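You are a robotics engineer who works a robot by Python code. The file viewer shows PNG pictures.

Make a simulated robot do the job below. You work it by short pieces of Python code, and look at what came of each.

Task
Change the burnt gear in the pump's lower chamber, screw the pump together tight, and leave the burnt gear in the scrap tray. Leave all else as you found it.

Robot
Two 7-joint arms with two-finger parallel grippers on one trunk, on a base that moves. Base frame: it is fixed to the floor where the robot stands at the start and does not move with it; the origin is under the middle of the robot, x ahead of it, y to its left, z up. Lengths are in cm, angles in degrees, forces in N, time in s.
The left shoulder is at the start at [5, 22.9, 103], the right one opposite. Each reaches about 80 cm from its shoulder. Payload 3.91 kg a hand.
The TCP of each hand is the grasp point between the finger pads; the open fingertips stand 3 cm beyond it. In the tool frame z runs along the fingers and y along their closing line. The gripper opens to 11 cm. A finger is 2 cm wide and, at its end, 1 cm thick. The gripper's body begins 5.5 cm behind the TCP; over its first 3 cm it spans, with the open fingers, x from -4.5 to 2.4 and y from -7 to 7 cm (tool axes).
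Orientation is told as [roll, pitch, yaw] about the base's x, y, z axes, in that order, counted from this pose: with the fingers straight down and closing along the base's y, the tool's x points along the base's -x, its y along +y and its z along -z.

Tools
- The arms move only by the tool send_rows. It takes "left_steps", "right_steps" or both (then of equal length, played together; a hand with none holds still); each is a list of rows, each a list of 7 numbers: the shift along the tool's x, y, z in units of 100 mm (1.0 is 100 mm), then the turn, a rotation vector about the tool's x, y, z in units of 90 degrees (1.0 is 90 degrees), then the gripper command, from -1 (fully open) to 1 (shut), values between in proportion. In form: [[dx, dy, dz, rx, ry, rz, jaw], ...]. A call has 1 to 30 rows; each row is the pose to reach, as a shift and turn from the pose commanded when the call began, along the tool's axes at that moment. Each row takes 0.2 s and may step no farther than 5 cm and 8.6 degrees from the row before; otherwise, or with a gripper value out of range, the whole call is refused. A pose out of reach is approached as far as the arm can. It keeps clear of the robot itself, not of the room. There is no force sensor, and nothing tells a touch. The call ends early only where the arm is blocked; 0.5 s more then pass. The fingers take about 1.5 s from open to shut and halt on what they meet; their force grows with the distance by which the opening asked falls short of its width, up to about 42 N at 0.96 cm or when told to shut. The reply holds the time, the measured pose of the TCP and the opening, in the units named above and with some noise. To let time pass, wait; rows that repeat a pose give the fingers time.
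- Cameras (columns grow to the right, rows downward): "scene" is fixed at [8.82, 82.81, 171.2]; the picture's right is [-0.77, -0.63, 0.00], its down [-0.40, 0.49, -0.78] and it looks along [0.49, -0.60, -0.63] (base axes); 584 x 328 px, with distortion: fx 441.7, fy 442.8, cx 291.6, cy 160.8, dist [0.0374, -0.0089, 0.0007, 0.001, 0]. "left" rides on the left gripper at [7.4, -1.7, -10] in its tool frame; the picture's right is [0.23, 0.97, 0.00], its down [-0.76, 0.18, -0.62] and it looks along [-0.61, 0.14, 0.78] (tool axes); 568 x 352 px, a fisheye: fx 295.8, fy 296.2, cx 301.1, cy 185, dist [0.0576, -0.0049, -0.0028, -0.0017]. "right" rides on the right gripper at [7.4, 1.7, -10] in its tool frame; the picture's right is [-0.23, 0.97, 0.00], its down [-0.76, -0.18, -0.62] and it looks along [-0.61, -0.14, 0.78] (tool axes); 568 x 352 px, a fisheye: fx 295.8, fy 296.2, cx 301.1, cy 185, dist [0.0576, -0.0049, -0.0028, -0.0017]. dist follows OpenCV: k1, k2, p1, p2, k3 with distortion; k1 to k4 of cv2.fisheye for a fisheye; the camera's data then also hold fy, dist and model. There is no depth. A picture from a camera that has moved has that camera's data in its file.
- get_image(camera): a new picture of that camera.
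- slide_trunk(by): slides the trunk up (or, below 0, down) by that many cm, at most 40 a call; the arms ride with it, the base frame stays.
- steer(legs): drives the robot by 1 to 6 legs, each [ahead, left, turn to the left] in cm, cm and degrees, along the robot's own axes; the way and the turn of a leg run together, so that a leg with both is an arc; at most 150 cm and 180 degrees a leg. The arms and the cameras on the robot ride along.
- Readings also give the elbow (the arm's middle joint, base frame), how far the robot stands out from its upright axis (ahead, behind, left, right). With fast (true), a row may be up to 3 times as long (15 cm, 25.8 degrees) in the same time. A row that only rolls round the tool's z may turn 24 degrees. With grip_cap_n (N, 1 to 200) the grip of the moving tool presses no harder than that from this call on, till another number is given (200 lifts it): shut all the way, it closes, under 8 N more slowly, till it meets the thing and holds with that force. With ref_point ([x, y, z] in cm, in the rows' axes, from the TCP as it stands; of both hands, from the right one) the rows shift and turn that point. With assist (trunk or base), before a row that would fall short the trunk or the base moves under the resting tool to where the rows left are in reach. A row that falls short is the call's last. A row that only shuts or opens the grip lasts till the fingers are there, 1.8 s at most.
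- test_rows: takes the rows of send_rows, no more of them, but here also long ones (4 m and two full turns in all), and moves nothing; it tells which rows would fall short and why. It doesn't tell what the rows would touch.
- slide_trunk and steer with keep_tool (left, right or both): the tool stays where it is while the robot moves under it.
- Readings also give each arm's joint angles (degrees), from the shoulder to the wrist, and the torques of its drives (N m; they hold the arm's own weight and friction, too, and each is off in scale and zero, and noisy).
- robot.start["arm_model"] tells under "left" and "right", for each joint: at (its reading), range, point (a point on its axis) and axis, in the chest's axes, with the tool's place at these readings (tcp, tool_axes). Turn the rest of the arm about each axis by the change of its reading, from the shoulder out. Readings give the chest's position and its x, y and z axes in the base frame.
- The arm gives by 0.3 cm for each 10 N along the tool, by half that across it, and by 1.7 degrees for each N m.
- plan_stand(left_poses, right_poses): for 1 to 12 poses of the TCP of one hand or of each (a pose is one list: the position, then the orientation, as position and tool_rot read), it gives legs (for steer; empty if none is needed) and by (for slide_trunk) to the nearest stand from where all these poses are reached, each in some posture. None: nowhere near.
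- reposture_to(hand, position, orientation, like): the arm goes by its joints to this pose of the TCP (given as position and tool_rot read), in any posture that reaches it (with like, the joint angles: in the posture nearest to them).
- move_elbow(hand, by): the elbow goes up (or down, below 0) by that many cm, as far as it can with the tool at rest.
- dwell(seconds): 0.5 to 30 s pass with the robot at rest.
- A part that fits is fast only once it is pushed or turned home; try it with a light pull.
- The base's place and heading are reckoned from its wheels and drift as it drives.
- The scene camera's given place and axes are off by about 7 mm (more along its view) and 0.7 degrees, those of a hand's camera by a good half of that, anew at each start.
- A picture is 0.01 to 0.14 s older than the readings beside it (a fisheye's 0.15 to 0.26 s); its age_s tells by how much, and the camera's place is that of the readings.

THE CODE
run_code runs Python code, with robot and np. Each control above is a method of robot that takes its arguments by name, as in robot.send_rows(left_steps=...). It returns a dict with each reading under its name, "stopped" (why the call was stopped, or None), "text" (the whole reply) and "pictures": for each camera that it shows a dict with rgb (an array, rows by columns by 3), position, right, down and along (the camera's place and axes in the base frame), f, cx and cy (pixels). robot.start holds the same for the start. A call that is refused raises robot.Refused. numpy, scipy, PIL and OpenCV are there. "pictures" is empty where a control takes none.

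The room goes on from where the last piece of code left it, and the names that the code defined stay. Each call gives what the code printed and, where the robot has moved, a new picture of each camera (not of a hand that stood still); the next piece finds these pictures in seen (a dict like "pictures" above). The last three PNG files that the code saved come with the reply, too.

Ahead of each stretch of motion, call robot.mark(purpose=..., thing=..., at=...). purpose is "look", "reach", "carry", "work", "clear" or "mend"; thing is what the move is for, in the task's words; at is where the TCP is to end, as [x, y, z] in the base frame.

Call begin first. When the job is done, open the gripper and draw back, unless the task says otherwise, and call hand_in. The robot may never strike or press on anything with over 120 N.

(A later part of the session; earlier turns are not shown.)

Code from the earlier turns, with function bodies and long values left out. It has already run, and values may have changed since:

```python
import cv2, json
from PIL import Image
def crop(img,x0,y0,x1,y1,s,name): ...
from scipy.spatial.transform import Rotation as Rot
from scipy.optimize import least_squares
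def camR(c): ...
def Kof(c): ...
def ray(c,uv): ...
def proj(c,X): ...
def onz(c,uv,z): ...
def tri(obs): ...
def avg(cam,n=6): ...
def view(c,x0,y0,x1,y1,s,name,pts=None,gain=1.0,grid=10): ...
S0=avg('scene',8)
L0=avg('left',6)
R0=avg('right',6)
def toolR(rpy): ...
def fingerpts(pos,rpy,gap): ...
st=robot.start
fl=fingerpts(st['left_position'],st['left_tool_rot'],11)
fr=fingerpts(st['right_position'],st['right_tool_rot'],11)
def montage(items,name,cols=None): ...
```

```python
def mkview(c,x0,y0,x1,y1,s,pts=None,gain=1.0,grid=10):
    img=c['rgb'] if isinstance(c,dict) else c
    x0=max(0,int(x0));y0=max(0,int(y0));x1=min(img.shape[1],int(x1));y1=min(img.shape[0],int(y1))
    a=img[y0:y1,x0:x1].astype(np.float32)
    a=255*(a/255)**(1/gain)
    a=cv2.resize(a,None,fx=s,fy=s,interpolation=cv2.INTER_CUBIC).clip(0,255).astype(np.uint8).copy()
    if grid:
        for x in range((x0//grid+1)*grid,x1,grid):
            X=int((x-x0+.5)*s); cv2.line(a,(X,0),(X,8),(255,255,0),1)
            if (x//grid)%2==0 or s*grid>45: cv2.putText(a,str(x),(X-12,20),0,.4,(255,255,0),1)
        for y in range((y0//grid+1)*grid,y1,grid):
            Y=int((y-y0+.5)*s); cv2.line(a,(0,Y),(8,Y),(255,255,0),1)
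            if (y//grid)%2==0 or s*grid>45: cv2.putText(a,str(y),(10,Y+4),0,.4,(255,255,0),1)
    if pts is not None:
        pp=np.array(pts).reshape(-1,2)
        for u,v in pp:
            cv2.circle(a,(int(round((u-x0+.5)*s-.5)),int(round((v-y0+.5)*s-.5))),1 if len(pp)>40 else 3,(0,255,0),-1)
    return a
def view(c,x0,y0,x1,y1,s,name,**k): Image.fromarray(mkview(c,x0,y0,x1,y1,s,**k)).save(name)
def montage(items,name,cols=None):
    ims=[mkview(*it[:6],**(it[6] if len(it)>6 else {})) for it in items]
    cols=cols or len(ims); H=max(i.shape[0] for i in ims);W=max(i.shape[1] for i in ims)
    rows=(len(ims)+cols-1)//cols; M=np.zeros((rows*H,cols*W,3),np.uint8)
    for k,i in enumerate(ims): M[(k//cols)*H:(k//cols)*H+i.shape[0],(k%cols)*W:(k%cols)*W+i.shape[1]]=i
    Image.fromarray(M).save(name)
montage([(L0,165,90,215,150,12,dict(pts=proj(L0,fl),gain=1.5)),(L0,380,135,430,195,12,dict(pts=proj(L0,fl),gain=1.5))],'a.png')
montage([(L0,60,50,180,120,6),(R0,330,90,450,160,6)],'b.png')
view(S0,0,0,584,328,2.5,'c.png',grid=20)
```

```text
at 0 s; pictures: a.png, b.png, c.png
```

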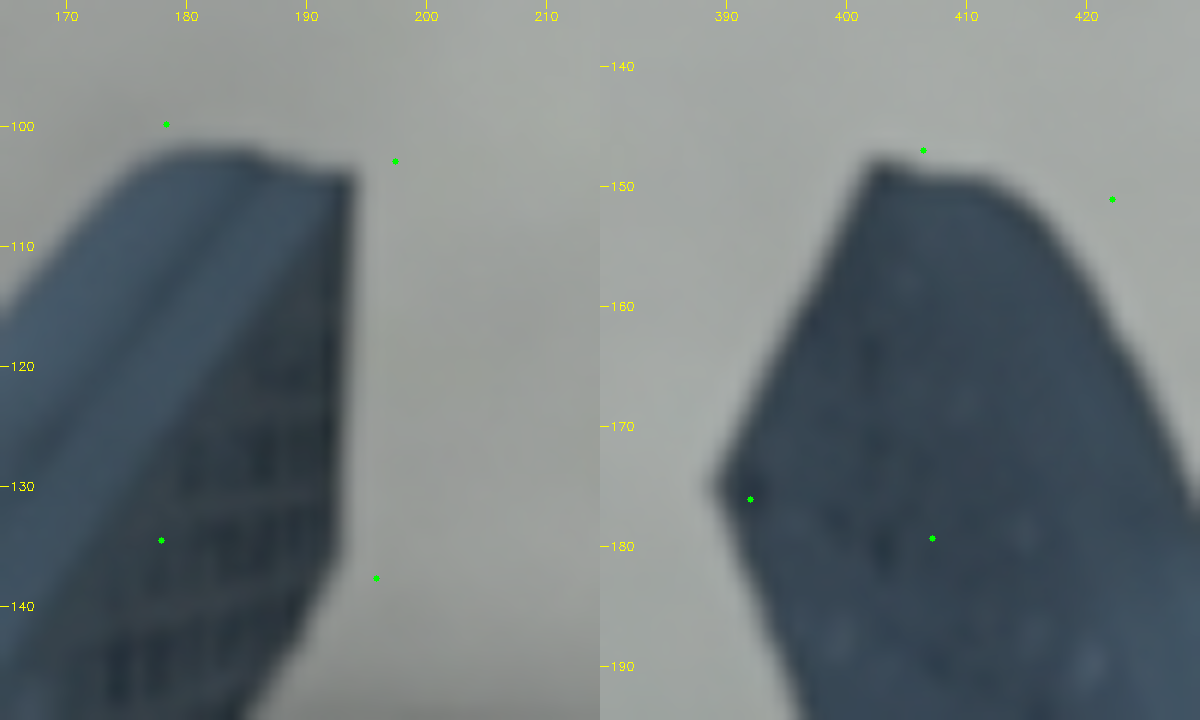

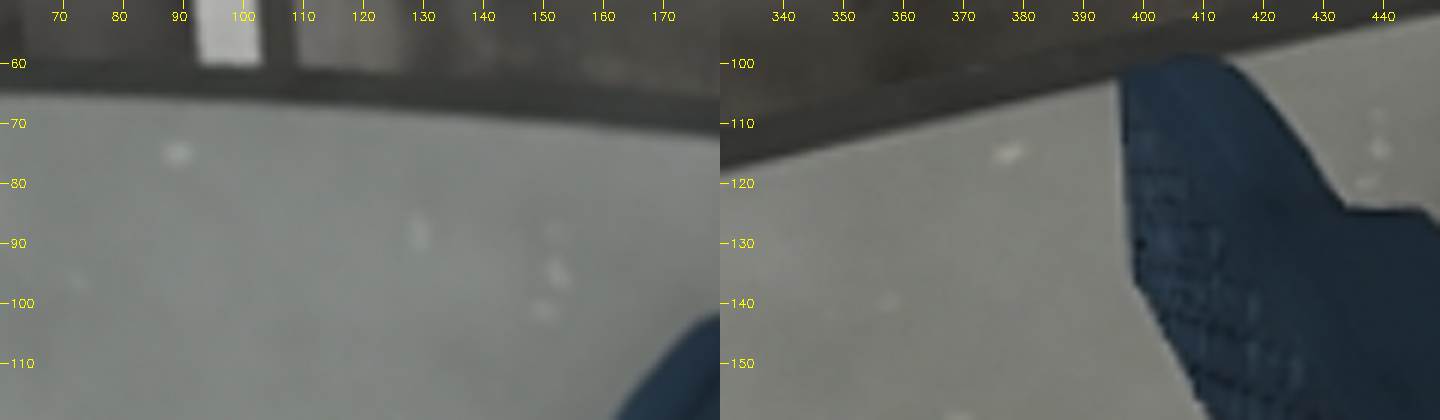

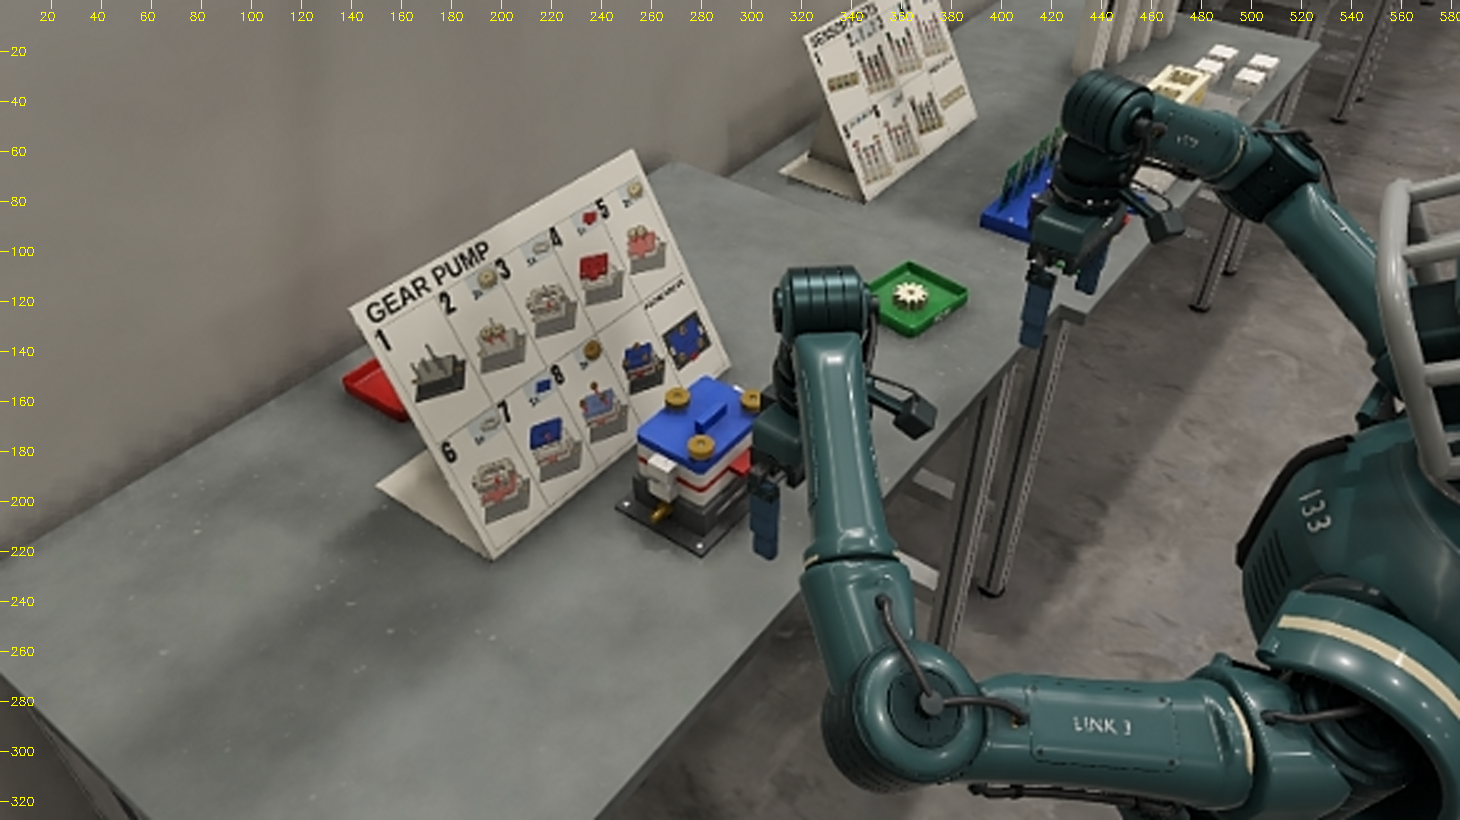

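```python
CORR={'scene':np.zeros(6),'left':np.zeros(6),'right':np.zeros(6)}
def cc(c,corr=None):
    corr=CORR[c['name']] if corr is None else corr
    R=camR(c); U,_,Vt=np.linalg.svd(R); R=U@Vt
    o=dict(c); R2=R@Rot.from_rotvec(np.radians(corr[:3])).as_matrix()
    o['position']=np.array(c['position'])+R@corr[3:]; o['right'],o['down'],o['along']=R2.T
    return o
S0['name']='scene';L0['name']='left';R0['name']='right'
def nomcam(hand,pos,R):
    s=1 if hand=='left' else -1
    ref=L0 if hand=='left' else R0
    c={k:ref[k] for k in ['f','fy','cx','cy','dist','model','name']}
    p,A=MOUNT[hand]
    c['position']=np.array(pos)+R@p; c['right'],c['down'],c['along']=(R@A).T
    return c
# mount from the mean of readings
def meanpose(n=8):
    rs=[robot.get_image(camera='left') for i in range(n)]
    return rs
r=robot.get_image(camera='left'); print(r.keys())
rs=[robot.get_image(camera=h) for h in ['left','right']*5]
for r in rs[:4]: print({k:r[k] for k in r if 'position' in k or 'rot' in k}, [ (v['position'],v['along']) for v in r['pictures'].values()])
```

```text
dict_keys(['stopped', 'text', 'taken', 'pictures'])
{} [(array([ 39.14,  24.56, 113.95]), array([ 0.6053,  0.1422, -0.7832]))]
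{} [(array([ 33.41,  -6.45, 118.64]), array([ 0.6075, -0.1395, -0.7819]))]
{} [(array([ 39.14,  24.56, 113.95]), array([ 0.6053,  0.1422, -0.7832]))]
{} [(array([ 33.41,  -6.45, 118.64]), array([ 0.6075, -0.1395, -0.7819]))]
at 0 s; pictures: none, as the robot has not moved
```

```python
MOUNT={}
for h,c in (('left',L0),('right',R0)):
    R=toolR(st[h+'_tool_rot']); MOUNT[h]=(R.T@(c['position']-np.array(st[h+'_position'])),R.T@camR(c)); print(h,MOUNT[h][0].round(2),MOUNT[h][1].T.round(3))
for h,s in (('left',-1),('right',1)): MOUNT[h]=(np.array([7.4,1.7*s,-10.03]),MOUNT[h][1])
FING={'left':[((-1,1),(388.5,175.2)),((1,1),(402,147.5)),((-1,-1),(192.8,136)),((1,-1),(194.2,103.7))],
      'right':[((-1,1),(398.5,136.5)),((1,1),(396,102.3)),((-1,-1),(200.5,175.5)),((1,-1),(185.5,147.5))]}
OBS={ # name: list of (cam,uv,sigma)
 'screwFL':[(S0,(279.4,217.8)),(L0,(244.4,168.4)),(R0,(508.8,147.8))],
 'cornerFL':[(S0,(280,222.7)),(L0,(251.8,161.5)),(R0,(512.5,140.8))],
 'nutFL':[(S0,(279.9,177.0)),(R0,(528.4,207))],
 'portL':[(S0,(261,206.8)),(L0,(249.5,209.5))],
 'tabL':[(S0,(297,188.3)),(L0,(185.5,185.5)),(R0,(498.5,176))],
 'newgear':[(S0,(363.8,116.4)),(R0,(213.8,240.3))],
 't_1':[(L0,(89.2,75)),(R0,(377.5,115))],
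 't_2':[(L0,(152.3,95)),(R0,(439.5,114.3))],
 't_3':[(L0,(150,101)),(R0,(437.3,120))],
 't_posterFL':[(S0,(197.5,224)),(R0,(553,198))],
 't_FR':[(S0,(411,136.5)),(R0,(113,181))],
}
del OBS['t_FR']
FIX=[(S0,fl[1],(301,220.5)),(S0,fl[3],(307.5,224.2)),(S0,fl[2],(310.5,221.5)),(S0,fr[1],(407,136.8)),(S0,fr[3],(414.3,139.5)),(S0,fr[4],(429.5,115)),(S0,fr[6],(436.3,117.7))]
PT={}
def BA(verbose=True,extra=None):
    names=list(OBS)
    X0=[PT[n] if n in PT else tri([(cc(o[0]),o[1]) for o in OBS[n]])[0] for n in names]
    x0=np.r_[CORR['scene'],CORR['left'],CORR['right'],82.5,0.95,3.0,np.ravel(X0)]
    def f(x,det=False):
        C={'scene':x[:6],'left':x[6:12],'right':x[12:18]}; zt,hw,tz=x[18:21]; X=dict(zip(names,x[21:].reshape(-1,3)))
        r=[C['scene']/[.7,.7,.7,.7,.7,1.2],C['left']/.4,C['right']/.4,[(hw-.97)/.05,(tz-3)/.05]]; D={}
        cache={}
        def g(c):
            if id(c) not in cache: cache[id(c)]=cc(c,C[c['name']])
            return cache[id(c)]
        for h in FING:
            c=cc(nomcam(h,[0,0,0],np.eye(3)),C[h])
            e=np.array([proj(c,[sx*hw,sy*5.5,tz])-uv for (sx,sy),uv in FING[h]]); r.append(e.ravel()/.7); D['fing'+h]=e
        e=np.array([proj(g(c),P_)-uv for c,P_,uv in FIX]); r.append(e.ravel()/1.); D['fix']=e
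        for n in names:
            e=np.array([proj(g(o[0]),X[n])-o[1] for o in OBS[n]]); sg=np.array([o[2] if len(o)>2 else .7 for o in OBS[n]])
            r.append((e/sg[:,None]).ravel()); D[n]=e
            if n.startswith('t_'): r.append([(X[n][2]-zt)/.1])
        if extra: r.append(extra(X,zt))
        return (np.concatenate(r),D,C,X,x[18:21]) if det else np.concatenate(r)
    s=least_squares(f,x0,loss='soft_l1',f_scale=2)
    r,D,C,X,e=f(s.x,True)
    for k in C: CORR[k]=C[k].copy()
    PT.update({k:v.copy() for k,v in X.items()})
    if verbose:
        for k in C: print(k,C[k].round(2))
        print('table,hw,tz',e.round(2),'cost',s.cost)
        for k in D: print(k,X[k].round(2) if k in X else '',D[k].round(1).tolist())
    return e[0]
ZT=BA()
Sc=cc(S0)
for n,uv in dict(redBL=(136.5,151),redFL=(160,168),posterFL=(197,223),posterFR=(292,146),posterB=(150,194),tF2=(238,327),tBR=(270,65),tB=(0,225),green=(364,120),tL=(0,268),tL2=(58,327)).items():
    print(n,onz(Sc,uv,ZT).round(1))
print(onz(cc(L0),[(20,64),(200,72),(400,103),(560,158)],ZT).round(1))
print(onz(cc(R0),[(115,180),(300,125),(560,72)],ZT).round(1))
```

```text
left [  7.37  -1.78 -10.18] [[ 0.228  0.974  0.001]
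 [-0.762  0.18  -0.622]
 [-0.606  0.141  0.783]]
right [ 7.36  1.74 -9.96] [[-0.226  0.974 -0.003]
 [-0.762 -0.178 -0.623]
 [-0.608 -0.138  0.782]]
scene [-1.32 -0.07 -0.39 -0.13  0.61 -0.52]
left [ 0.41 -0.02 -0.07  0.14  0.25 -0.19]
right [-0.55 -0.38  0.18  0.65 -0.07  0.08]
table,hw,tz [81.77  0.96  3.  ] cost 12.000709303784985
fingleft  [[-0.1, 0.0], [-0.1, -0.2], [0.1, 0.6], [0.1, -0.2]]
fingright  [[-0.1, -0.5], [0.2, -0.2], [-0.2, 0.1], [0.2, 0.4]]
fix  [[-0.8, -0.8], [0.2, 0.0], [0.1, 0.0], [0.0, -0.3], [0.1, 0.2], [-0.1, 0.1], [0.3, 0.2]]
screwFL [62.58 22.46 82.19] [[0.2, -0.1], [0.3, -0.3], [-0.1, 0.4]]
cornerFL [61.61 23.29 81.71] [[0.3, -0.3], [0.4, -0.1], [-0.2, 0.2]]
nutFL [64.58 19.67 93.62] [[0.3, 0.8], [-0.0, 0.4]]
portL [67.85 24.08 84.29] [[-0.1, -0.3], [0.1, -0.1]]
tabL [61.66 16.4  88.98] [[-0.4, 0.7], [-0.5, 0.6], [0.1, -0.8]]
newgear [ 70.27 -31.39  83.63] [[-0.1, -0.4], [0.0, -0.2]]
t_1 [52.96  0.35 81.77] [[0.0, -0.2], [0.0, 0.2]]
t_2 [54.55  9.54 81.75] [[-0.1, -0.2], [0.2, 0.2]]
t_3 [55.42  9.21 81.75] [[-0.1, -0.1], [0.2, 0.2]]
t_posterFL [78.19 38.04 81.81] [[-0.3, 0.2], [-0.4, -0.2]]
redBL [116.8  29.7  81.8]
redFL [104.3  30.1  81.8]
posterFL [78.6 37.8 81.8]
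posterFR [80.2 -4.2 81.8]
posterB [97.3 39.  81.8]
tF2 [49.1 51.9 81.8]
tBR [122.3 -40.6  81.8]
tB [117.9  71.1  81.8]
green [ 70.2 -31.8  81.8]
tL [104.   77.2  81.8]
tL2 [78.9 76.3 81.8]
[[ 52.2 -12.6  81.8]
 [ 50.7  15.5  81.8]
 [ 49.1  39.1  81.8]
 [ 48.6  70.5  81.8]]
[[ 53.9 -44.8  81.8]
 [ 52.1 -10.5  81.8]
 [ 50.1  31.   81.8]]
at 0 s; pictures: none, as the robot has not moved
```

```python
for n,uv,z in [('nutFL',(279.9,177),93.6),('nutB',(270.5,157.6),93.6),('nutFR',(300.6,158.7),93.6),('screwBL',(250,201),82.2),('plateBL',(245.7,202.4),81.9),
  ('covBL',(254.3,172.3),92),('covBR',(281.5,149.3),92),('covFL',(280,187.5),92),('hdlL1',(277.7,168),93.6),('hdlL2',(279.7,169.3),93.6),('hdlR1',(288.3,160.3),93.6),('hdlR2',(290.3,161.3),93.6),
  ('earTL',(258.7,184.3),90.8),('earTL2',(267,188.2),90.8),('earT3',(270,185.3),90.8),('earT4',(262,181),90.8)]:
    print(n,onz(Sc,uv,z).round(1))
# poster top corners: assume they lie over the side edges
a=onz(Sc,(197,223.5),ZT);b=onz(Sc,(292,146),ZT);u=(a-b)/np.linalg.norm(a-b);print(u,np.linalg.norm(a-b))
for uv,p0 in (((139,123),a),((253,59.5),b)):
    d=ray(Sc,uv);t=((p0-Sc['position'])@u)/(d@u);print('poster top',(Sc['position']+t*d).round(1))
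src=np.float32([(139,123),(253,59.5),(292,146),(197,223.5)]);dst=np.float32([(0,0),(1500,0),(1500,1000),(0,1000)])
Image.fromarray(cv2.warpPerspective(S0['rgb'],cv2.getPerspectiveTransform(src,dst),(1500,1000),flags=cv2.INTER_CUBIC)).save('a.png')
for uv in [(136.5,151.5),(160,165),(150,143)]: print(onz(Sc,uv,ZT+2).round(1))
for uv in [(363,104),(386.5,115.5),(364,130)]: print(onz(Sc,uv,ZT+1.8).round(1))
```

```text
nutFL [64.9 19.5 93.6]
nutB [72.  15.2 93.6]
nutFR [65.4 10.2 93.6]
screwBL [73.1 23.  82.2]
plateBL [73.8 24.  81.9]
covBL [72.5 21.2 92. ]
covBR [73.3  9.  92. ]
covFL [63.4 21.2 92. ]
hdlL1 [67.6 17.2 93.6]
hdlL2 [66.9 17.2 93.6]
hdlR1 [67.5 12.9 93.6]
hdlR2 [66.8 12.9 93.6]
earTL [69.3 22.9 90.8]
earTL2 [66.6 22.6 90.8]
earT3 [66.8 21.3 90.8]
earT4 [69.5 21.4 90.8]
[-0.04197824  0.99911853  0.        ] 42.13202806587418
poster top [ 93.8  38.5 107.9]
poster top [ 95.2  -3.6 107.9]
[114.1  31.1  83.8]
[103.3  30.5  83.8]
[114.5  25.7  83.8]
[ 74.7 -37.8  83.6]
[ 64.4 -36.8  83.6]
[ 65.8 -24.5  83.6]
at 0 s; pictures: a.png
```

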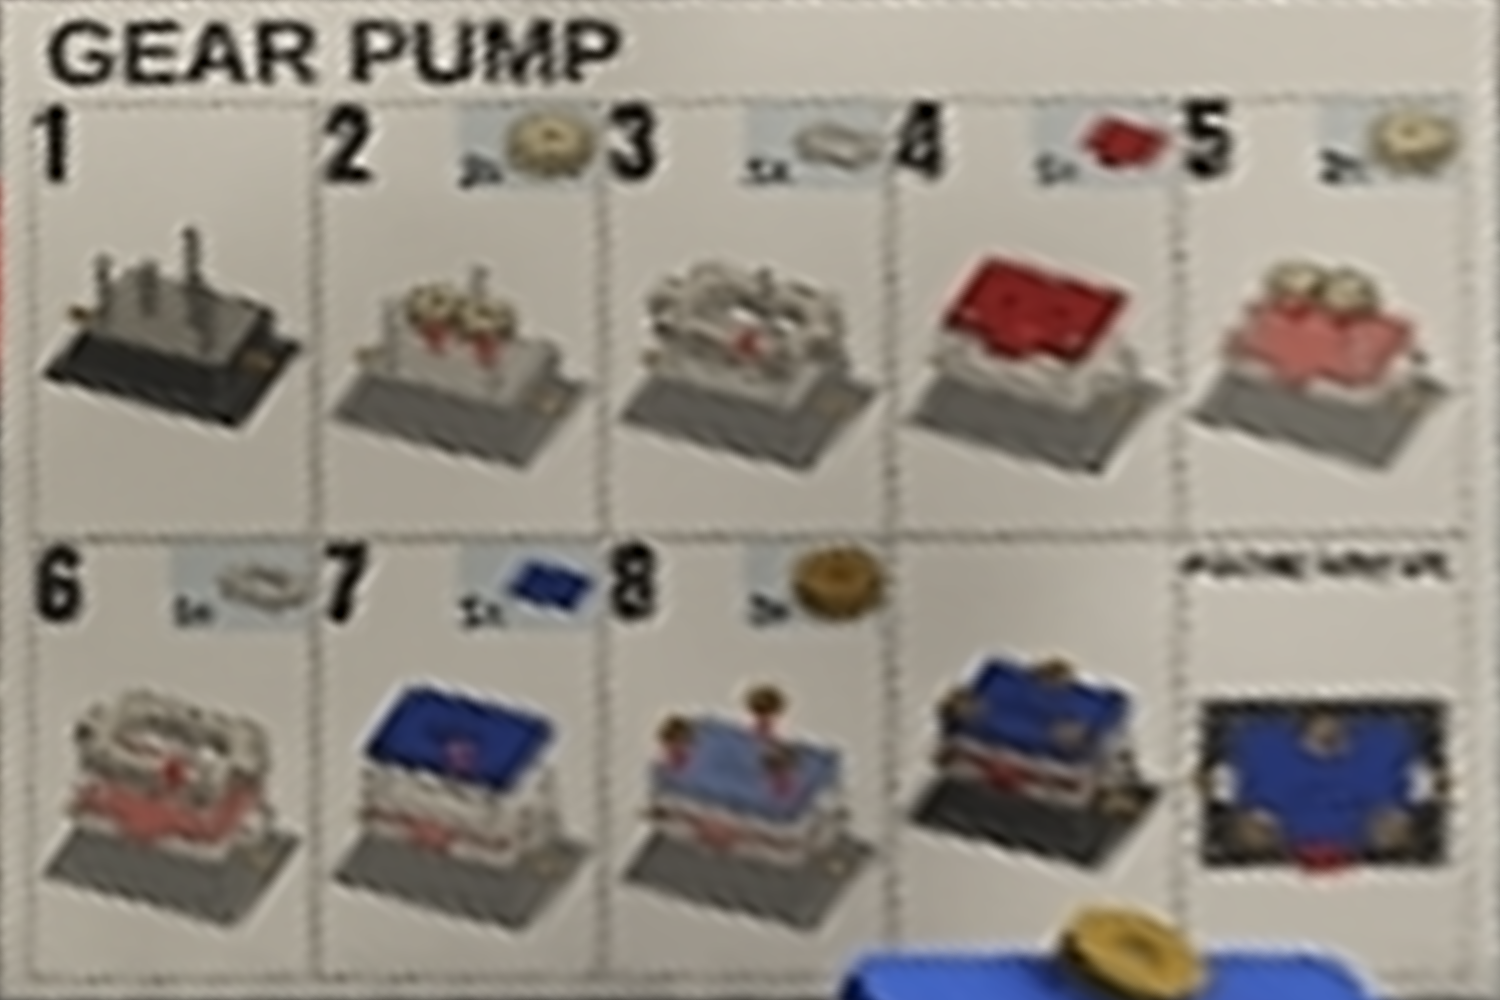

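```python
AM=st['arm_model']
def fk(hand,q,full=False):
    m=AM[hand];R=np.eye(3);t=np.zeros(3);pts=[]
    for i in range(7):
        p=np.array(m['point'][i]);a=np.array(m['axis'][i]);a=a/np.linalg.norm(a)
        pts.append(R@p+t)
        Ri=Rot.from_rotvec(a*np.radians(q[i]-m['at'][i])).as_matrix()
        t=t+R@(p-Ri@p);R=R@Ri
    P_=R@np.array(m['tcp'])+t;T=R@np.array(m['tool_axes']).T
    return (P_,T,np.array(pts)) if full else (P_,T)
m=AM['left'];pp=np.array(m['point']);print(np.linalg.norm(pp[3]-pp[1]),np.linalg.norm(pp[5]-pp[3]))
q=list(m['at']);q[3]=2;print(np.linalg.norm(fk('left',q,True)[2][5]-pp[1]))
Lp=[[72,15.2,96,0,0,0],[65.3,10.2,96,0,0,0],[68,15,88,0,0,90],[68,45,85,0,0,90],[58,32,85,0,0,0],[72,15,104,0,0,0]]
Rp=[[70.3,-31.4,85.5,0,0,0],[68.3,17,89,0,0,0],[68.3,17,100,0,0,0]]
print(robot.plan_stand(left_poses=Lp,right_poses=Rp)['text'])
print(robot.plan_stand(left_poses=Lp)['text'])
print(robot.plan_stand(left_poses=[[108,25,87,0,0,0]])['text'])
print(robot.plan_stand(left_poses=[[108,25,87,0,-45,-45]])['text'])
rows=[[0,0,0,0,0,-k*24/90,-1] for k in range(1,13)]
print(robot.test_rows(left_steps=rows)['text'])
```

```text
31.062179575812127 30.065224096952942
61.05650795411161
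legs: [[30.0, 7.5, 0.0]]
by: 0.0
legs: [[22.5, 0.0, 0.0]]
by: 0.0
legs: [[30.0, 15.0, 0.0], [0.0, 0.0, -60.0]]
by: 0.0
legs: [[30.0, 15.0, 0.0], [0.0, 0.0, -60.0]]
by: 0.0
every row is in reach
at 0 s; pictures: scene
```

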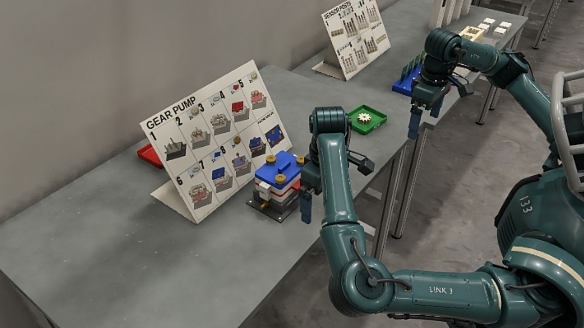

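```python
def ik(hand,P_,R,chest,head=0,q0=None,elbow_dz=None):
    Rz=Rot.from_euler('z',head,degrees=True).as_matrix()
    p=Rz.T@(np.array(P_)-chest);T=Rz.T@R;m=AM[hand];rg=np.array(m['range'],float)
    q0=np.clip(np.array(m['at'] if q0 is None else q0,float),rg[:,0]+.01,rg[:,1]-.01)
    def f(q):
        a,b,pts=fk(hand,q,True)
        r=[a-p,20*Rot.from_matrix(b@T.T).as_rotvec(),(q-q0)*.002]
        if elbow_dz is not None: r.append([.3*(pts[3][2]-elbow_dz)])
        return np.concatenate(r)
    s=least_squares(f,q0,bounds=(rg[:,0],rg[:,1]))
    a,b,pts=fk(hand,s.x,True)
    return s.x,np.linalg.norm(s.fun[:6]),pts@Rz.T+chest
for zc in (103,111):
    ch=np.array([25,6,zc])
    for h,p in [('left',(64.8,19.6,96)),('left',(65.3,10.2,96)),('left',(72,15.2,96)),('left',(68,15,104)),('left',(58,32,85)),('left',(68,45,85)),('right',(70,-31,85.5)),('right',(68,17,89)),('right',(68,17,100))]:
        q,e,pts=ik(h,p,toolR([0,0,0]),ch);print(zc,h,p,q.round(0),round(e,2),pts[3].round(0))
```

```text
103 left (64.8, 19.6, 96) [ 100.   39.  -79.  111.  -77.  103. -106.] 0.0 [ 55.  47. 108.]
103 left (65.3, 10.2, 96) [100.  22. -80. 101. -78. 102. -99.] 0.0 [ 59.  39. 109.]
103 left (72, 15.2, 96) [  99.   26.  -80.   91.  -82.  103. -114.] 0.0 [ 58.  41. 108.]
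103 left (68, 15, 104) [ 108.   26.  -77.   92.  -72.  110. -109.] 0.0 [ 57.  41. 112.]
103 left (58, 32, 85) [  89.   71.  -86.  133.  -89.   92. -118.] 0.0 [ 42.  58. 103.]
103 left (68, 45, 85) [  89.   73.  -87.  103.  -90.   92. -151.] 0.0 [ 41.  58. 103.]
103 right (70, -31, 85.5) [  90.   68.  -87.  100.  -90.   93. -149.] 0.0 [ 43. -45. 103.]
103 right (68, 17, 89) [  95.   -5.  -87.   74.  -86.   94. -101.] 0.0 [ 61. -12. 106.]
103 right (68, 17, 100) [ 106.   -8.  -81.   66.  -78.  103. -104.] 0.0 [ 59. -11. 112.]
111 left (64.8, 19.6, 96) [  90.   41.  -83.  115.  -87.   97. -106.] 0.0 [ 55.  48. 111.]
111 left (65.3, 10.2, 96) [ 91.  24. -84. 105. -88.  96. -98.] 0.0 [ 59.  39. 112.]
111 left (72, 15.2, 96) [  91.   28.  -84.   94.  -89.   97. -114.] 0.0 [ 58.  42. 112.]
111 left (68, 15, 104) [  99.   29.  -80.  100.  -79.  103. -107.] 0.0 [ 58.  42. 116.]
111 left (58, 32, 85) [  79.   70.  -93.  131. -102.   82. -118.] 0.0 [ 42.  57. 108.]
111 left (68, 45, 85) [  81.   72.  -92.  101.  -95.   80. -151.] 0.0 [ 41.  58. 109.]
111 right (70, -31, 85.5) [  83.   67.  -92.   98.  -94.   81. -149.] 0.0 [ 44. -45. 109.]
111 right (68, 17, 89) [  87.   -5.  -92.   74.  -92.   87. -100.] 0.0 [ 61. -12. 109.]
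111 right (68, 17, 100) [  98.   -6.  -85.   73.  -83.   96. -101.] 0.0 [ 60. -12. 116.]
at 0 s; pictures: none, as the robot has not moved
```

```python
robot.mark(purpose='reach',thing='pump',at=[71.5,32.3,103.8])
r=robot.steer(legs=[[25,6,0]]);print(r['text']);last=r
```

```text
time: 2.1
left_position: [71.32, 32.16, 103.87]
left_tool_rot: [0.0, 0.0, 0.0]
left_finger_gap: 10.98
left_joint angles: [106.1, 47.4, -76.4, 89.6, -78.2, 115.2, -133.7]
left_joint torques: [12.31, -0.94, 4.79, -1.18, 0.03, 0.0, -0.06]
left_elbow: [51.08, 50.51, 109.7]
right_position: [65.75, -2.23, 108.64]
right_tool_rot: [-0.1, 0.0, -0.1]
right_finger_gap: 11.01
right_joint angles: [111.4, 23.6, -72.0, 90.2, -68.3, 115.2, -105.3]
right_joint torques: [12.56, 0.67, 5.06, -1.81, -0.02, 0.03, 0.02]
right_elbow: [56.48, -27.61, 114.2]
trunk travel left (down, up): [-25.0, 25.3]
robot x, y, heading: [24.77, 5.96, -0.3]
stands out: [51.4, 29.5, 51.2, 40.3]
chest position: [24.84, 5.99, 102.96]
chest axes: [[1.0, -0.0019, -0.0003], [0.0019, 1.0, -0.0001], [0.0003, 0.0001, 1.0]]
at 2 s; pictures: scene, right, left
```

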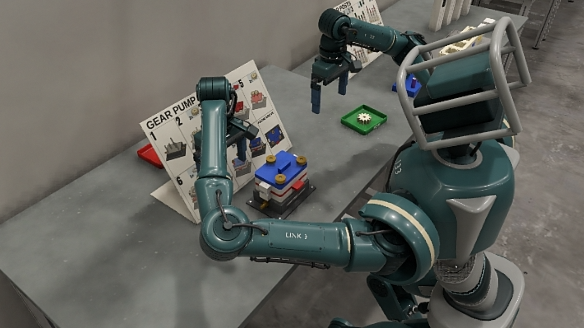

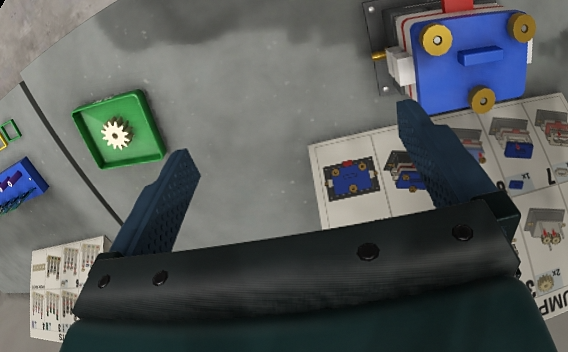

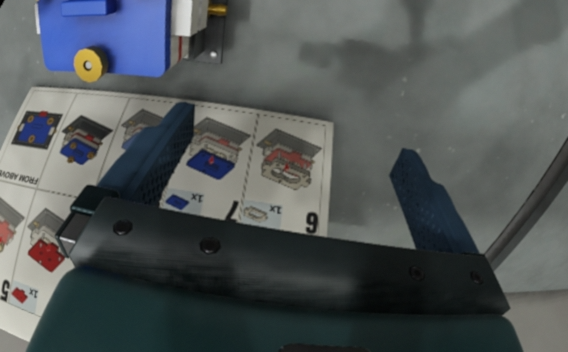

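```python
def snap(cam,n=5):
    c=avg(cam,n);c['name']=cam;return c
S1=snap('scene',8);L1=snap('left');R1=snap('right')
view(R1,350,0,550,130,7,'a.png',gain=1.2)
view(L1,20,0,240,100,6.5,'b.png',gain=1.2)
view(S1,240,140,325,230,11,'c.png',gain=1.2)
```

```text
at 2 s; pictures: a.png, b.png, c.png
```

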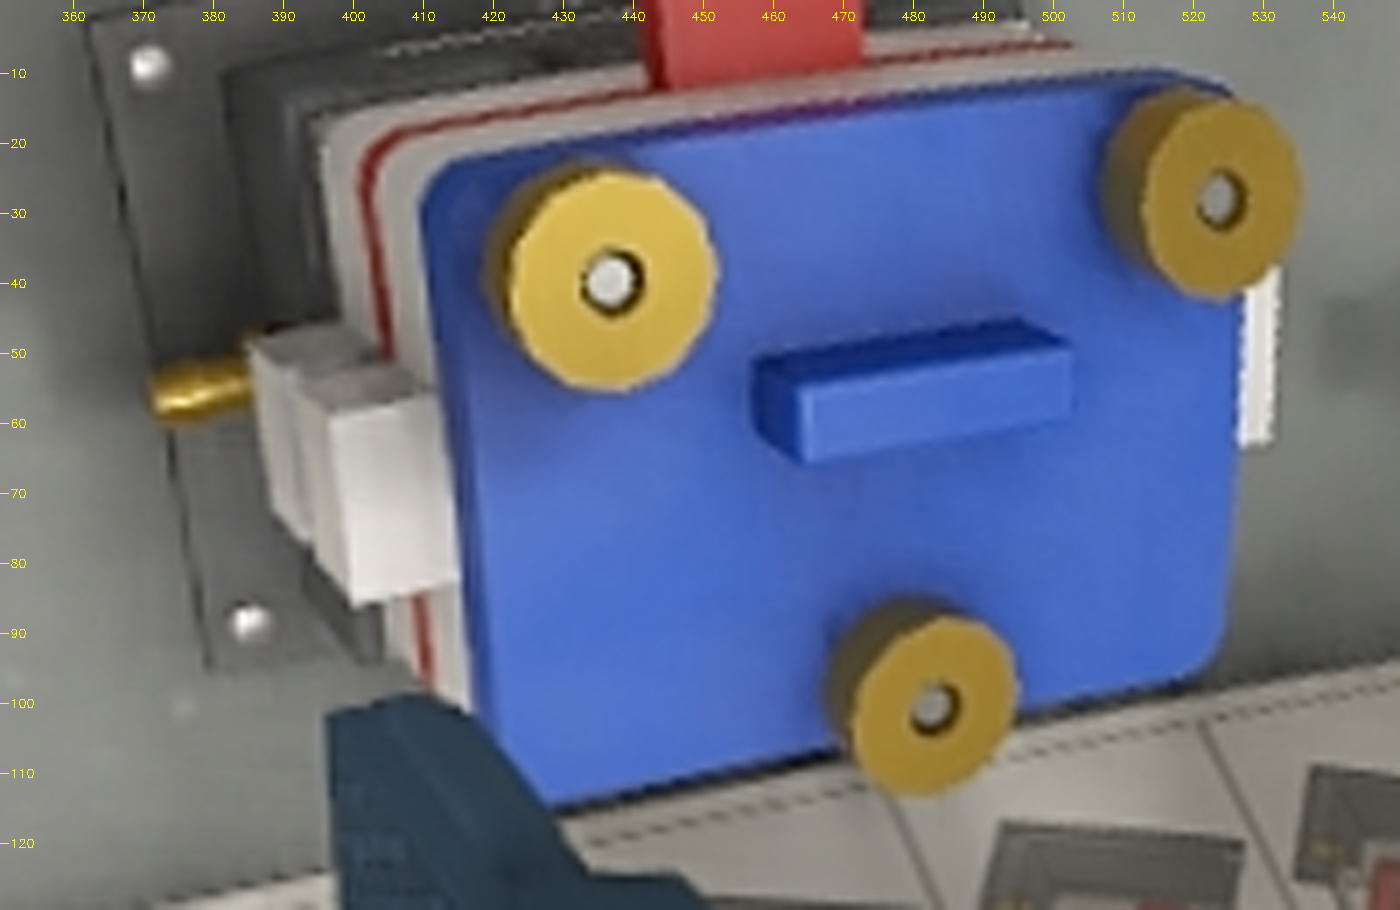

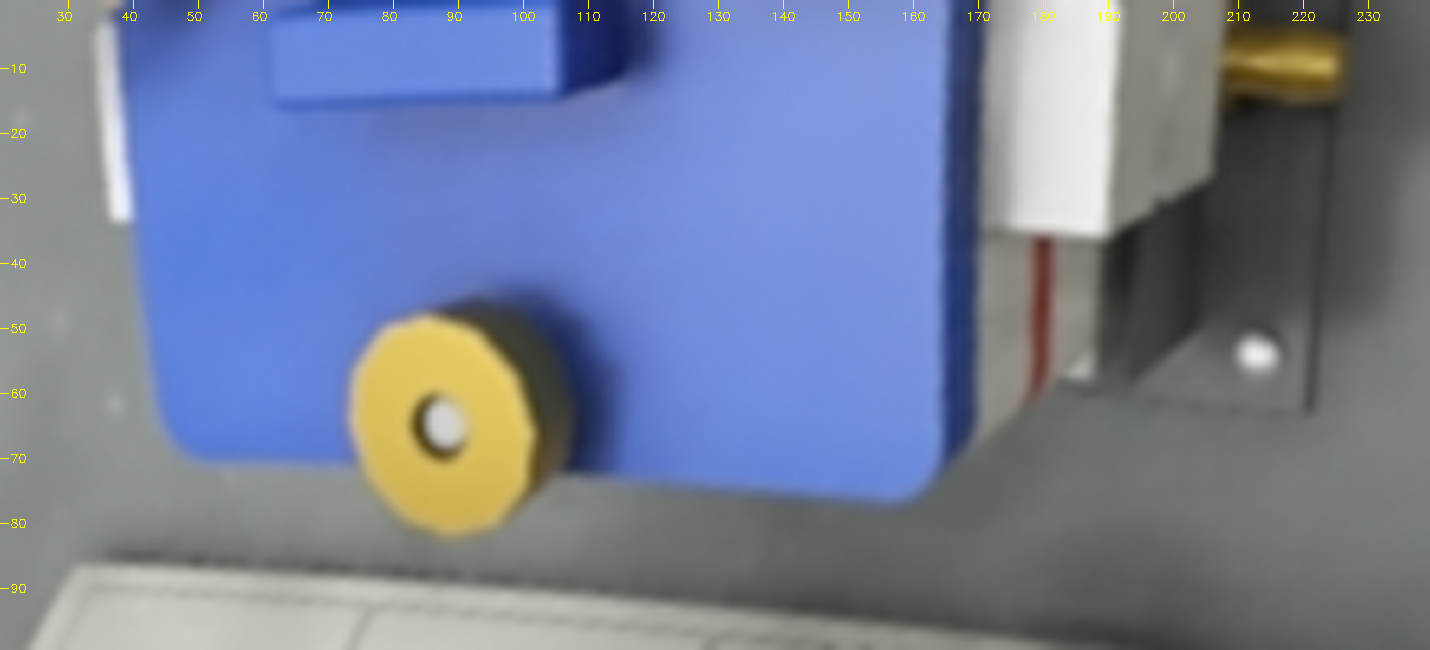

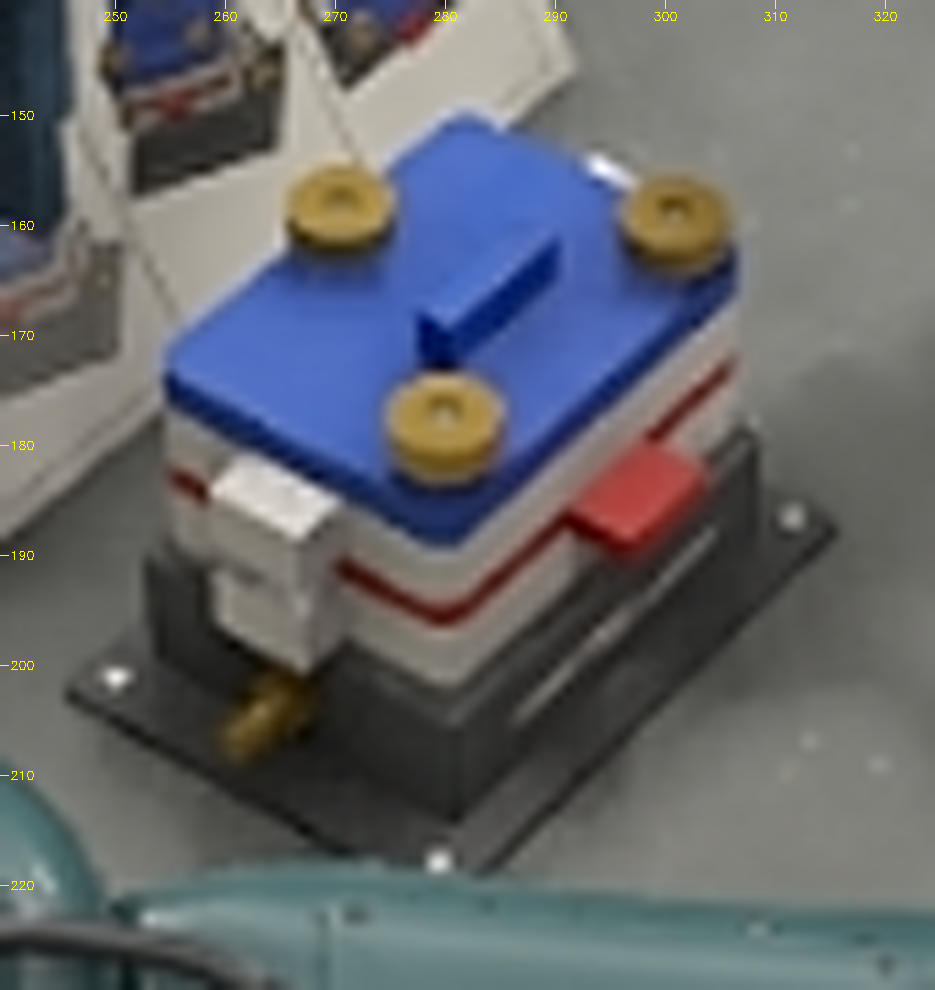

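```python
L0['stand']=R0['stand']=0
for i,c in enumerate([L0,R0,L1,R1]): c['id']=i
NID=[4]
def snap(cam,n=5):
    c=avg(cam,n);c['name']=cam
    if cam!='scene': c['id']=NID[0];NID[0]+=1
    return c
def add(n,*o): OBS.setdefault(n,[]).extend(o)
add('nutFL',(R1,(524.2,28.1)));add('nutFR',(R1,(437,39.6)),(S1,(301,158.6)));add('nutB',(R1,(483.2,100.2)),(L1,(87.4,65)),(S1,(270.5,157.7)))
add('screwFR',(R1,(371,8.8)),(S1,(311.6,186.6)));add('screwBL',(L1,(212.9,54)),(S1,(250.1,201.1)))
add('hFR',(R1,(463.8,54.3)),(L1,(60.8,2.5)),(S1,(290.3,161.3),1.));add('hBR',(R1,(464.7,66)),(L1,(62,16.3)));add('hBL',(R1,(502.7,59.7)),(L1,(105.5,14.3)),(S1,(277.5,168.2),1.))
add('earRB',(R1,(399.8,86.3)),(L1,(36.7,33.5)));add('earRF',(R1,(396.7,58.4)),(L1,(34.3,3.5)));add('earLB',(R1,(531.2,63)),(L1,(190.5,36)),(S1,(258.5,184.3)))
add('t_posterFR',(L1,(31.5,86.5),1.),(R1,(307.5,145),1.5),(S1,(292,146),1.));add('newgear',(R1,(116,133.5),1.5))
ODO=np.zeros(3);PN={}
def planar(c,o):
    Rz=Rot.from_euler('z',o[2],degrees=True).as_matrix();c=dict(c);ctr=np.array([60,10,0.])
    c['position']=Rz@(c['position']-ctr)+ctr+[o[0],o[1],0]
    for k in ('right','down','along'): c[k]=Rz@c[k]
    return c
def cam(c):
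    k=cc(c,CORR[c['name']]+PN.get(c.get('id'),0))
    return planar(k,ODO) if c.get('stand')==0 else k
def BA(verbose=True,extra=None,show=None):
    from scipy.sparse import lil_matrix
    names=list(OBS);ids=sorted({o[0]['id'] for n in names for o in OBS[n] if 'id' in o[0]})
    X0=[PT[n] if n in PT else tri([(cam(o[0]),o[1]) for o in OBS[n]])[0] for n in names]
    x0=np.r_[CORR['scene'],CORR['left'],CORR['right'],ZT,0.96,3.0,ODO,np.ravel([PN.get(i,np.zeros(6)) for i in ids]),np.ravel(X0)]
    k0=24+6*len(ids)
    per={}
    for j,n in enumerate(names):
        for o in OBS[n]: per.setdefault(id(o[0]),[o[0],[],[],[]]);e=per[id(o[0])];e[1].append(j);e[2].append(o[1]);e[3].append(o[2] if len(o)>2 else .5)
    tj=[j for j,n in enumerate(names) if n.startswith('t_')]
    FP=np.array([f_[1] for f_ in FIX]);FU=np.array([f_[2] for f_ in FIX])
    def f(x,det=False):
        C={'scene':x[:6],'left':x[6:12],'right':x[12:18]}; zt,hw,tz=x[18:21];od=x[21:24];N=dict(zip(ids,x[24:k0].reshape(-1,6)));XX=x[k0:].reshape(-1,3)
        r=[C['scene']/[.8,.8,.8,.9,.9,1.3],C['left']/.4,C['right']/.4,[(hw-.97)/.05,(tz-3)/.05],od/.5,(x[24:k0].reshape(-1,6)/[.07,.07,.07,.06,.06,.06]).ravel()]; D={n:[] for n in names}
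        for h in FING:
            c=cc(nomcam(h,[0,0,0],np.eye(3)),C[h])
            e=proj(c,[[sx*hw,sy*5.5,tz] for (sx,sy),uv in FING[h]])-[uv for _,uv in FING[h]]; r.append(e.ravel()/.7); D['fing'+h]=[e]
        Rz=Rot.from_euler('z',od[2],degrees=True).as_matrix();ctr=np.array([60,10,0.])
        e=proj(cc(S0,C['scene']),(FP-ctr)@Rz.T+ctr+[od[0],od[1],0])-FU; r.append(e.ravel()/1.); D['fix']=[e]
        for c,js,uv,sg in per.values():
            k=cc(c,C[c['name']]+N.get(c.get('id'),0))
            if c.get('stand')==0: k=planar(k,od)
            e=proj(k,XX[js])-np.array(uv);r.append((e/np.array(sg)[:,None]).ravel())
            if det:
                for j,ee in zip(js,e): D[names[j]].append(ee)
        r.append((XX[tj,2]-zt)/.1)
        X=dict(zip(names,XX))
        if extra: r.append(extra(X,zt))
        return (np.concatenate(r),D,C,X,x[18:21],od,N) if det else np.concatenate(r)
    s=least_squares(f,x0,loss='soft_l1',f_scale=2,max_nfev=25)
    r,D,C,X,e,od,N=f(s.x,True)
    for k in C: CORR[k]=C[k].copy()
    PT.update({k:v.copy() for k,v in X.items()});ODO[:]=od;PN.update({k:v.copy() for k,v in N.items()})
    cov=np.linalg.pinv(s.jac.T@s.jac);sd=np.sqrt(np.diag(cov))
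    if verbose:
        for i,k in enumerate(C): print(k,C[k].round(2),sd[6*i:6*i+6].round(2))
        print('table,hw,tz',e.round(2),'odo',od.round(2),'cost',round(s.cost,1))
        for k in D:
            if show is None or k in show: print(k,(X[k].round(2),sd[k0+3*names.index(k):][:3].round(2)) if k in X else '',np.round(D[k],1).tolist())
    return e[0]
def ex(X,zt): return [(X['nutFL'][2]-X['nutB'][2])/.03,(X['nutFR'][2]-X['nutB'][2])/.03,(X['hFR'][2]-X['hBL'][2])/.03,(X['hBR'][2]-X['hBL'][2])/.03,(X['earRB'][2]-X['earLB'][2])/.03,(X['earRF'][2]-X['earLB'][2])/.03,(X['screwFR'][2]-X['screwFL'][2])/.05,(X['screwBL'][2]-X['screwFL'][2])/.05]
import time;t=time.time();ZT=BA(extra=ex);print(time.time()-t)
```

```text
scene [-1.36  0.18 -0.25 -0.69  0.53 -0.29] [0.24 0.26 0.27 0.54 0.47 0.51]
left [ 0.29  0.2   0.07  0.07  0.21 -0.2 ] [0.27 0.22 0.14 0.07 0.08 0.07]
right [-0.32 -0.3   0.27  0.62 -0.    0.08] [0.23 0.18 0.12 0.06 0.07 0.06]
table,hw,tz [81.8   0.96  2.99] odo [ 0.1   0.   -0.22] cost 22.8
screwFL (array([62.68, 22.5 , 82.24]), array([0.16, 0.12, 0.2 ])) [[0.1, -0.2], [0.2, -0.3], [-0.1, 0.3]]
cornerFL (array([61.71, 23.33, 81.78]), array([0.17, 0.13, 0.22])) [[0.2, -0.4], [0.4, -0.1], [-0.2, 0.2]]
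nutFL (array([64.72, 19.64, 93.71]), array([0.09, 0.1 , 0.13])) [[0.2, 0.4], [-0.0, 0.7], [0.1, -0.2]]
portL (array([67.9 , 24.09, 84.38]), array([0.26, 0.14, 0.29])) [[-0.1, -0.4], [0.1, -0.2]]
tabL (array([61.74, 16.43, 89.01]), array([0.14, 0.12, 0.17])) [[-0.4, 0.6], [-0.5, 0.7], [0.0, -1.0]]
newgear (array([ 69.94, -31.18,  83.68]), array([0.34, 0.49, 0.51])) [[0.1, -0.1], [0.2, -0.2], [-1.0, 1.3]]
t_1 (array([52.98,  0.47, 81.77]), array([0.17, 0.14, 0.21])) [[-0.1, -0.1], [0.1, 0.1]]
t_2 (array([54.62,  9.64, 81.76]), array([0.14, 0.14, 0.2 ])) [[-0.1, -0.1], [0.2, 0.1]]
t_3 (array([55.48,  9.3 , 81.76]), array([0.15, 0.13, 0.2 ])) [[-0.1, -0.1], [0.2, 0.1]]
t_posterFL (array([78.31, 37.96, 81.89]), array([0.28, 0.18, 0.22])) [[-0.3, 0.1], [-0.4, -0.3]]
nutFR (array([65.14, 10.43, 93.72]), array([0.09, 0.08, 0.13])) [[-0.1, 0.0], [-0.1, 0.5]]
nutB (array([71.72, 15.35, 93.71]), array([0.09, 0.08, 0.13])) [[0.0, 0.4], [0.3, 0.4], [0.0, -0.2]]
screwFR (array([63.34,  7.28, 82.24]), array([0.12, 0.1 , 0.2 ])) [[0.0, -0.0], [0.1, -0.1]]
screwBL (array([73.01, 23.  , 82.24]), array([0.14, 0.1 , 0.21])) [[0.2, 0.1], [0.0, 0.1]]
hFR (array([66.79, 13.  , 93.74]), array([0.08, 0.07, 0.12])) [[0.0, 0.4], [-0.1, -0.1], [-0.0, -0.3]]
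hBR (array([67.89, 13.1 , 93.75]), array([0.09, 0.07, 0.12])) [[-0.1, 0.1], [0.1, -0.1]]
hBL (array([67.68, 17.25, 93.74]), array([0.08, 0.07, 0.12])) [[-0.0, 0.0], [-0.0, -0.4], [0.0, -0.0]]
earRB (array([70.03,  7.4 , 91.03]), array([0.1 , 0.08, 0.14])) [[-0.1, -0.3], [0.1, 0.3]]
earRF (array([67.16,  7.34, 91.03]), array([0.1 , 0.08, 0.14])) [[-0.1, 0.1], [0.1, -0.1]]
earLB (array([69.34, 23.11, 91.03]), array([0.09, 0.07, 0.14])) [[0.3, -0.2], [-0.2, -0.1], [-0.2, 0.1]]
t_posterFR (array([80.11, -4.27, 81.83]), array([0.22, 0.21, 0.23])) [[-1.0, -0.4], [0.2, -0.1], [0.6, 0.2]]
fingleft  [[[-0.1, -0.1], [-0.0, -0.3], [0.0, 0.9], [0.0, 0.1]]]
fingright  [[[-0.1, -0.8], [0.1, -0.4], [-0.2, 0.2], [0.3, 0.4]]]
fix  [[[-0.8, -0.8], [0.2, 0.0], [0.1, -0.0], [0.0, -0.5], [0.2, -0.0], [-0.1, -0.1], [0.3, -0.0]]]
3.606285572052002
at 2 s; pictures: none, as the robot has not moved
```

```python
def setframe():
    global PC,PYAW,PR
    f=(PT['nutFL']+PT['nutFR'])/2;d=PT['nutFL']-PT['nutFR'];PYAW=np.degrees(np.arctan2(-d[0],d[1]))
    PR=Rot.from_euler('z',PYAW,degrees=True).as_matrix();PC=(f+PT['nutB'])/2;PC[2]=0
setframe();print(PC,PYAW)
def W(p): return np.array(p,float)@PR.T+PC
def U(p): return (np.array(p,float)-PC)@PR
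def circ(c,r,n=36,z=None):
    a=np.linspace(0,2*np.pi,n,endpoint=False);return np.c_[c[0]+r*np.cos(a),c[1]+r*np.sin(a),np.full(n,c[2] if z is None else z)]
def rect(x0,x1,y0,y1,z,step=.4):
    o=[]
    for a,b in (((x0,y0),(x1,y0)),((x1,y0),(x1,y1)),((x1,y1),(x0,y1)),((x0,y1),(x0,y0))):
        n=max(2,int(np.hypot(b[0]-a[0],b[1]-a[1])/step));o+=[(a[0]+(b[0]-a[0])*t,a[1]+(b[1]-a[1])*t,z) for t in np.arange(n)/n]
    return np.array(o)
for k in ['nutFL','nutFR','nutB','hFR','hBR','hBL','earRB','earRF','earLB','tabL','screwFL','screwFR','screwBL','cornerFL']: print(k,U(PT[k]).round(2))
M=np.vstack([circ(PT[n],1.4) for n in ('nutFL','nutFR','nutB')]+[circ(PT[n],1.4,z=92.5) for n in ('nutFL','nutFR','nutB')]+[W(rect(-4.6,4.6,-6.3,6.3,92.0))])
view(R1,350,0,550,130,7,'a.png',gain=1.2,pts=proj(cam(R1),M))
view(L1,20,0,240,100,6.5,'b.png',gain=1.2,pts=proj(cam(L1),M))
view(S1,240,140,325,230,11,'c.png',gain=1.2,pts=proj(cam(S1),M))
```

```text
[68.32664803 15.19037282  0.        ] 2.5725101849828924
nutFL [-3.4   4.61 93.71]
nutFR [-3.4  -4.62 93.72]
nutB [ 3.4   0.   93.71]
hFR [-1.63 -2.11 93.74]
hBR [-0.53 -2.07 93.75]
hBL [-0.56  2.09 93.74]
earRB [ 1.35 -7.86 91.03]
earRF [-1.52 -7.79 91.03]
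earLB [ 1.36  7.87 91.03]
tabL [-6.53  1.53 89.01]
screwFL [-5.31  7.56 82.24]
screwFR [-5.33 -7.68 82.24]
screwBL [ 5.03  7.59 82.24]
cornerFL [-6.25  8.43 81.78]
at 2 s; pictures: a.png, b.png, c.png
```

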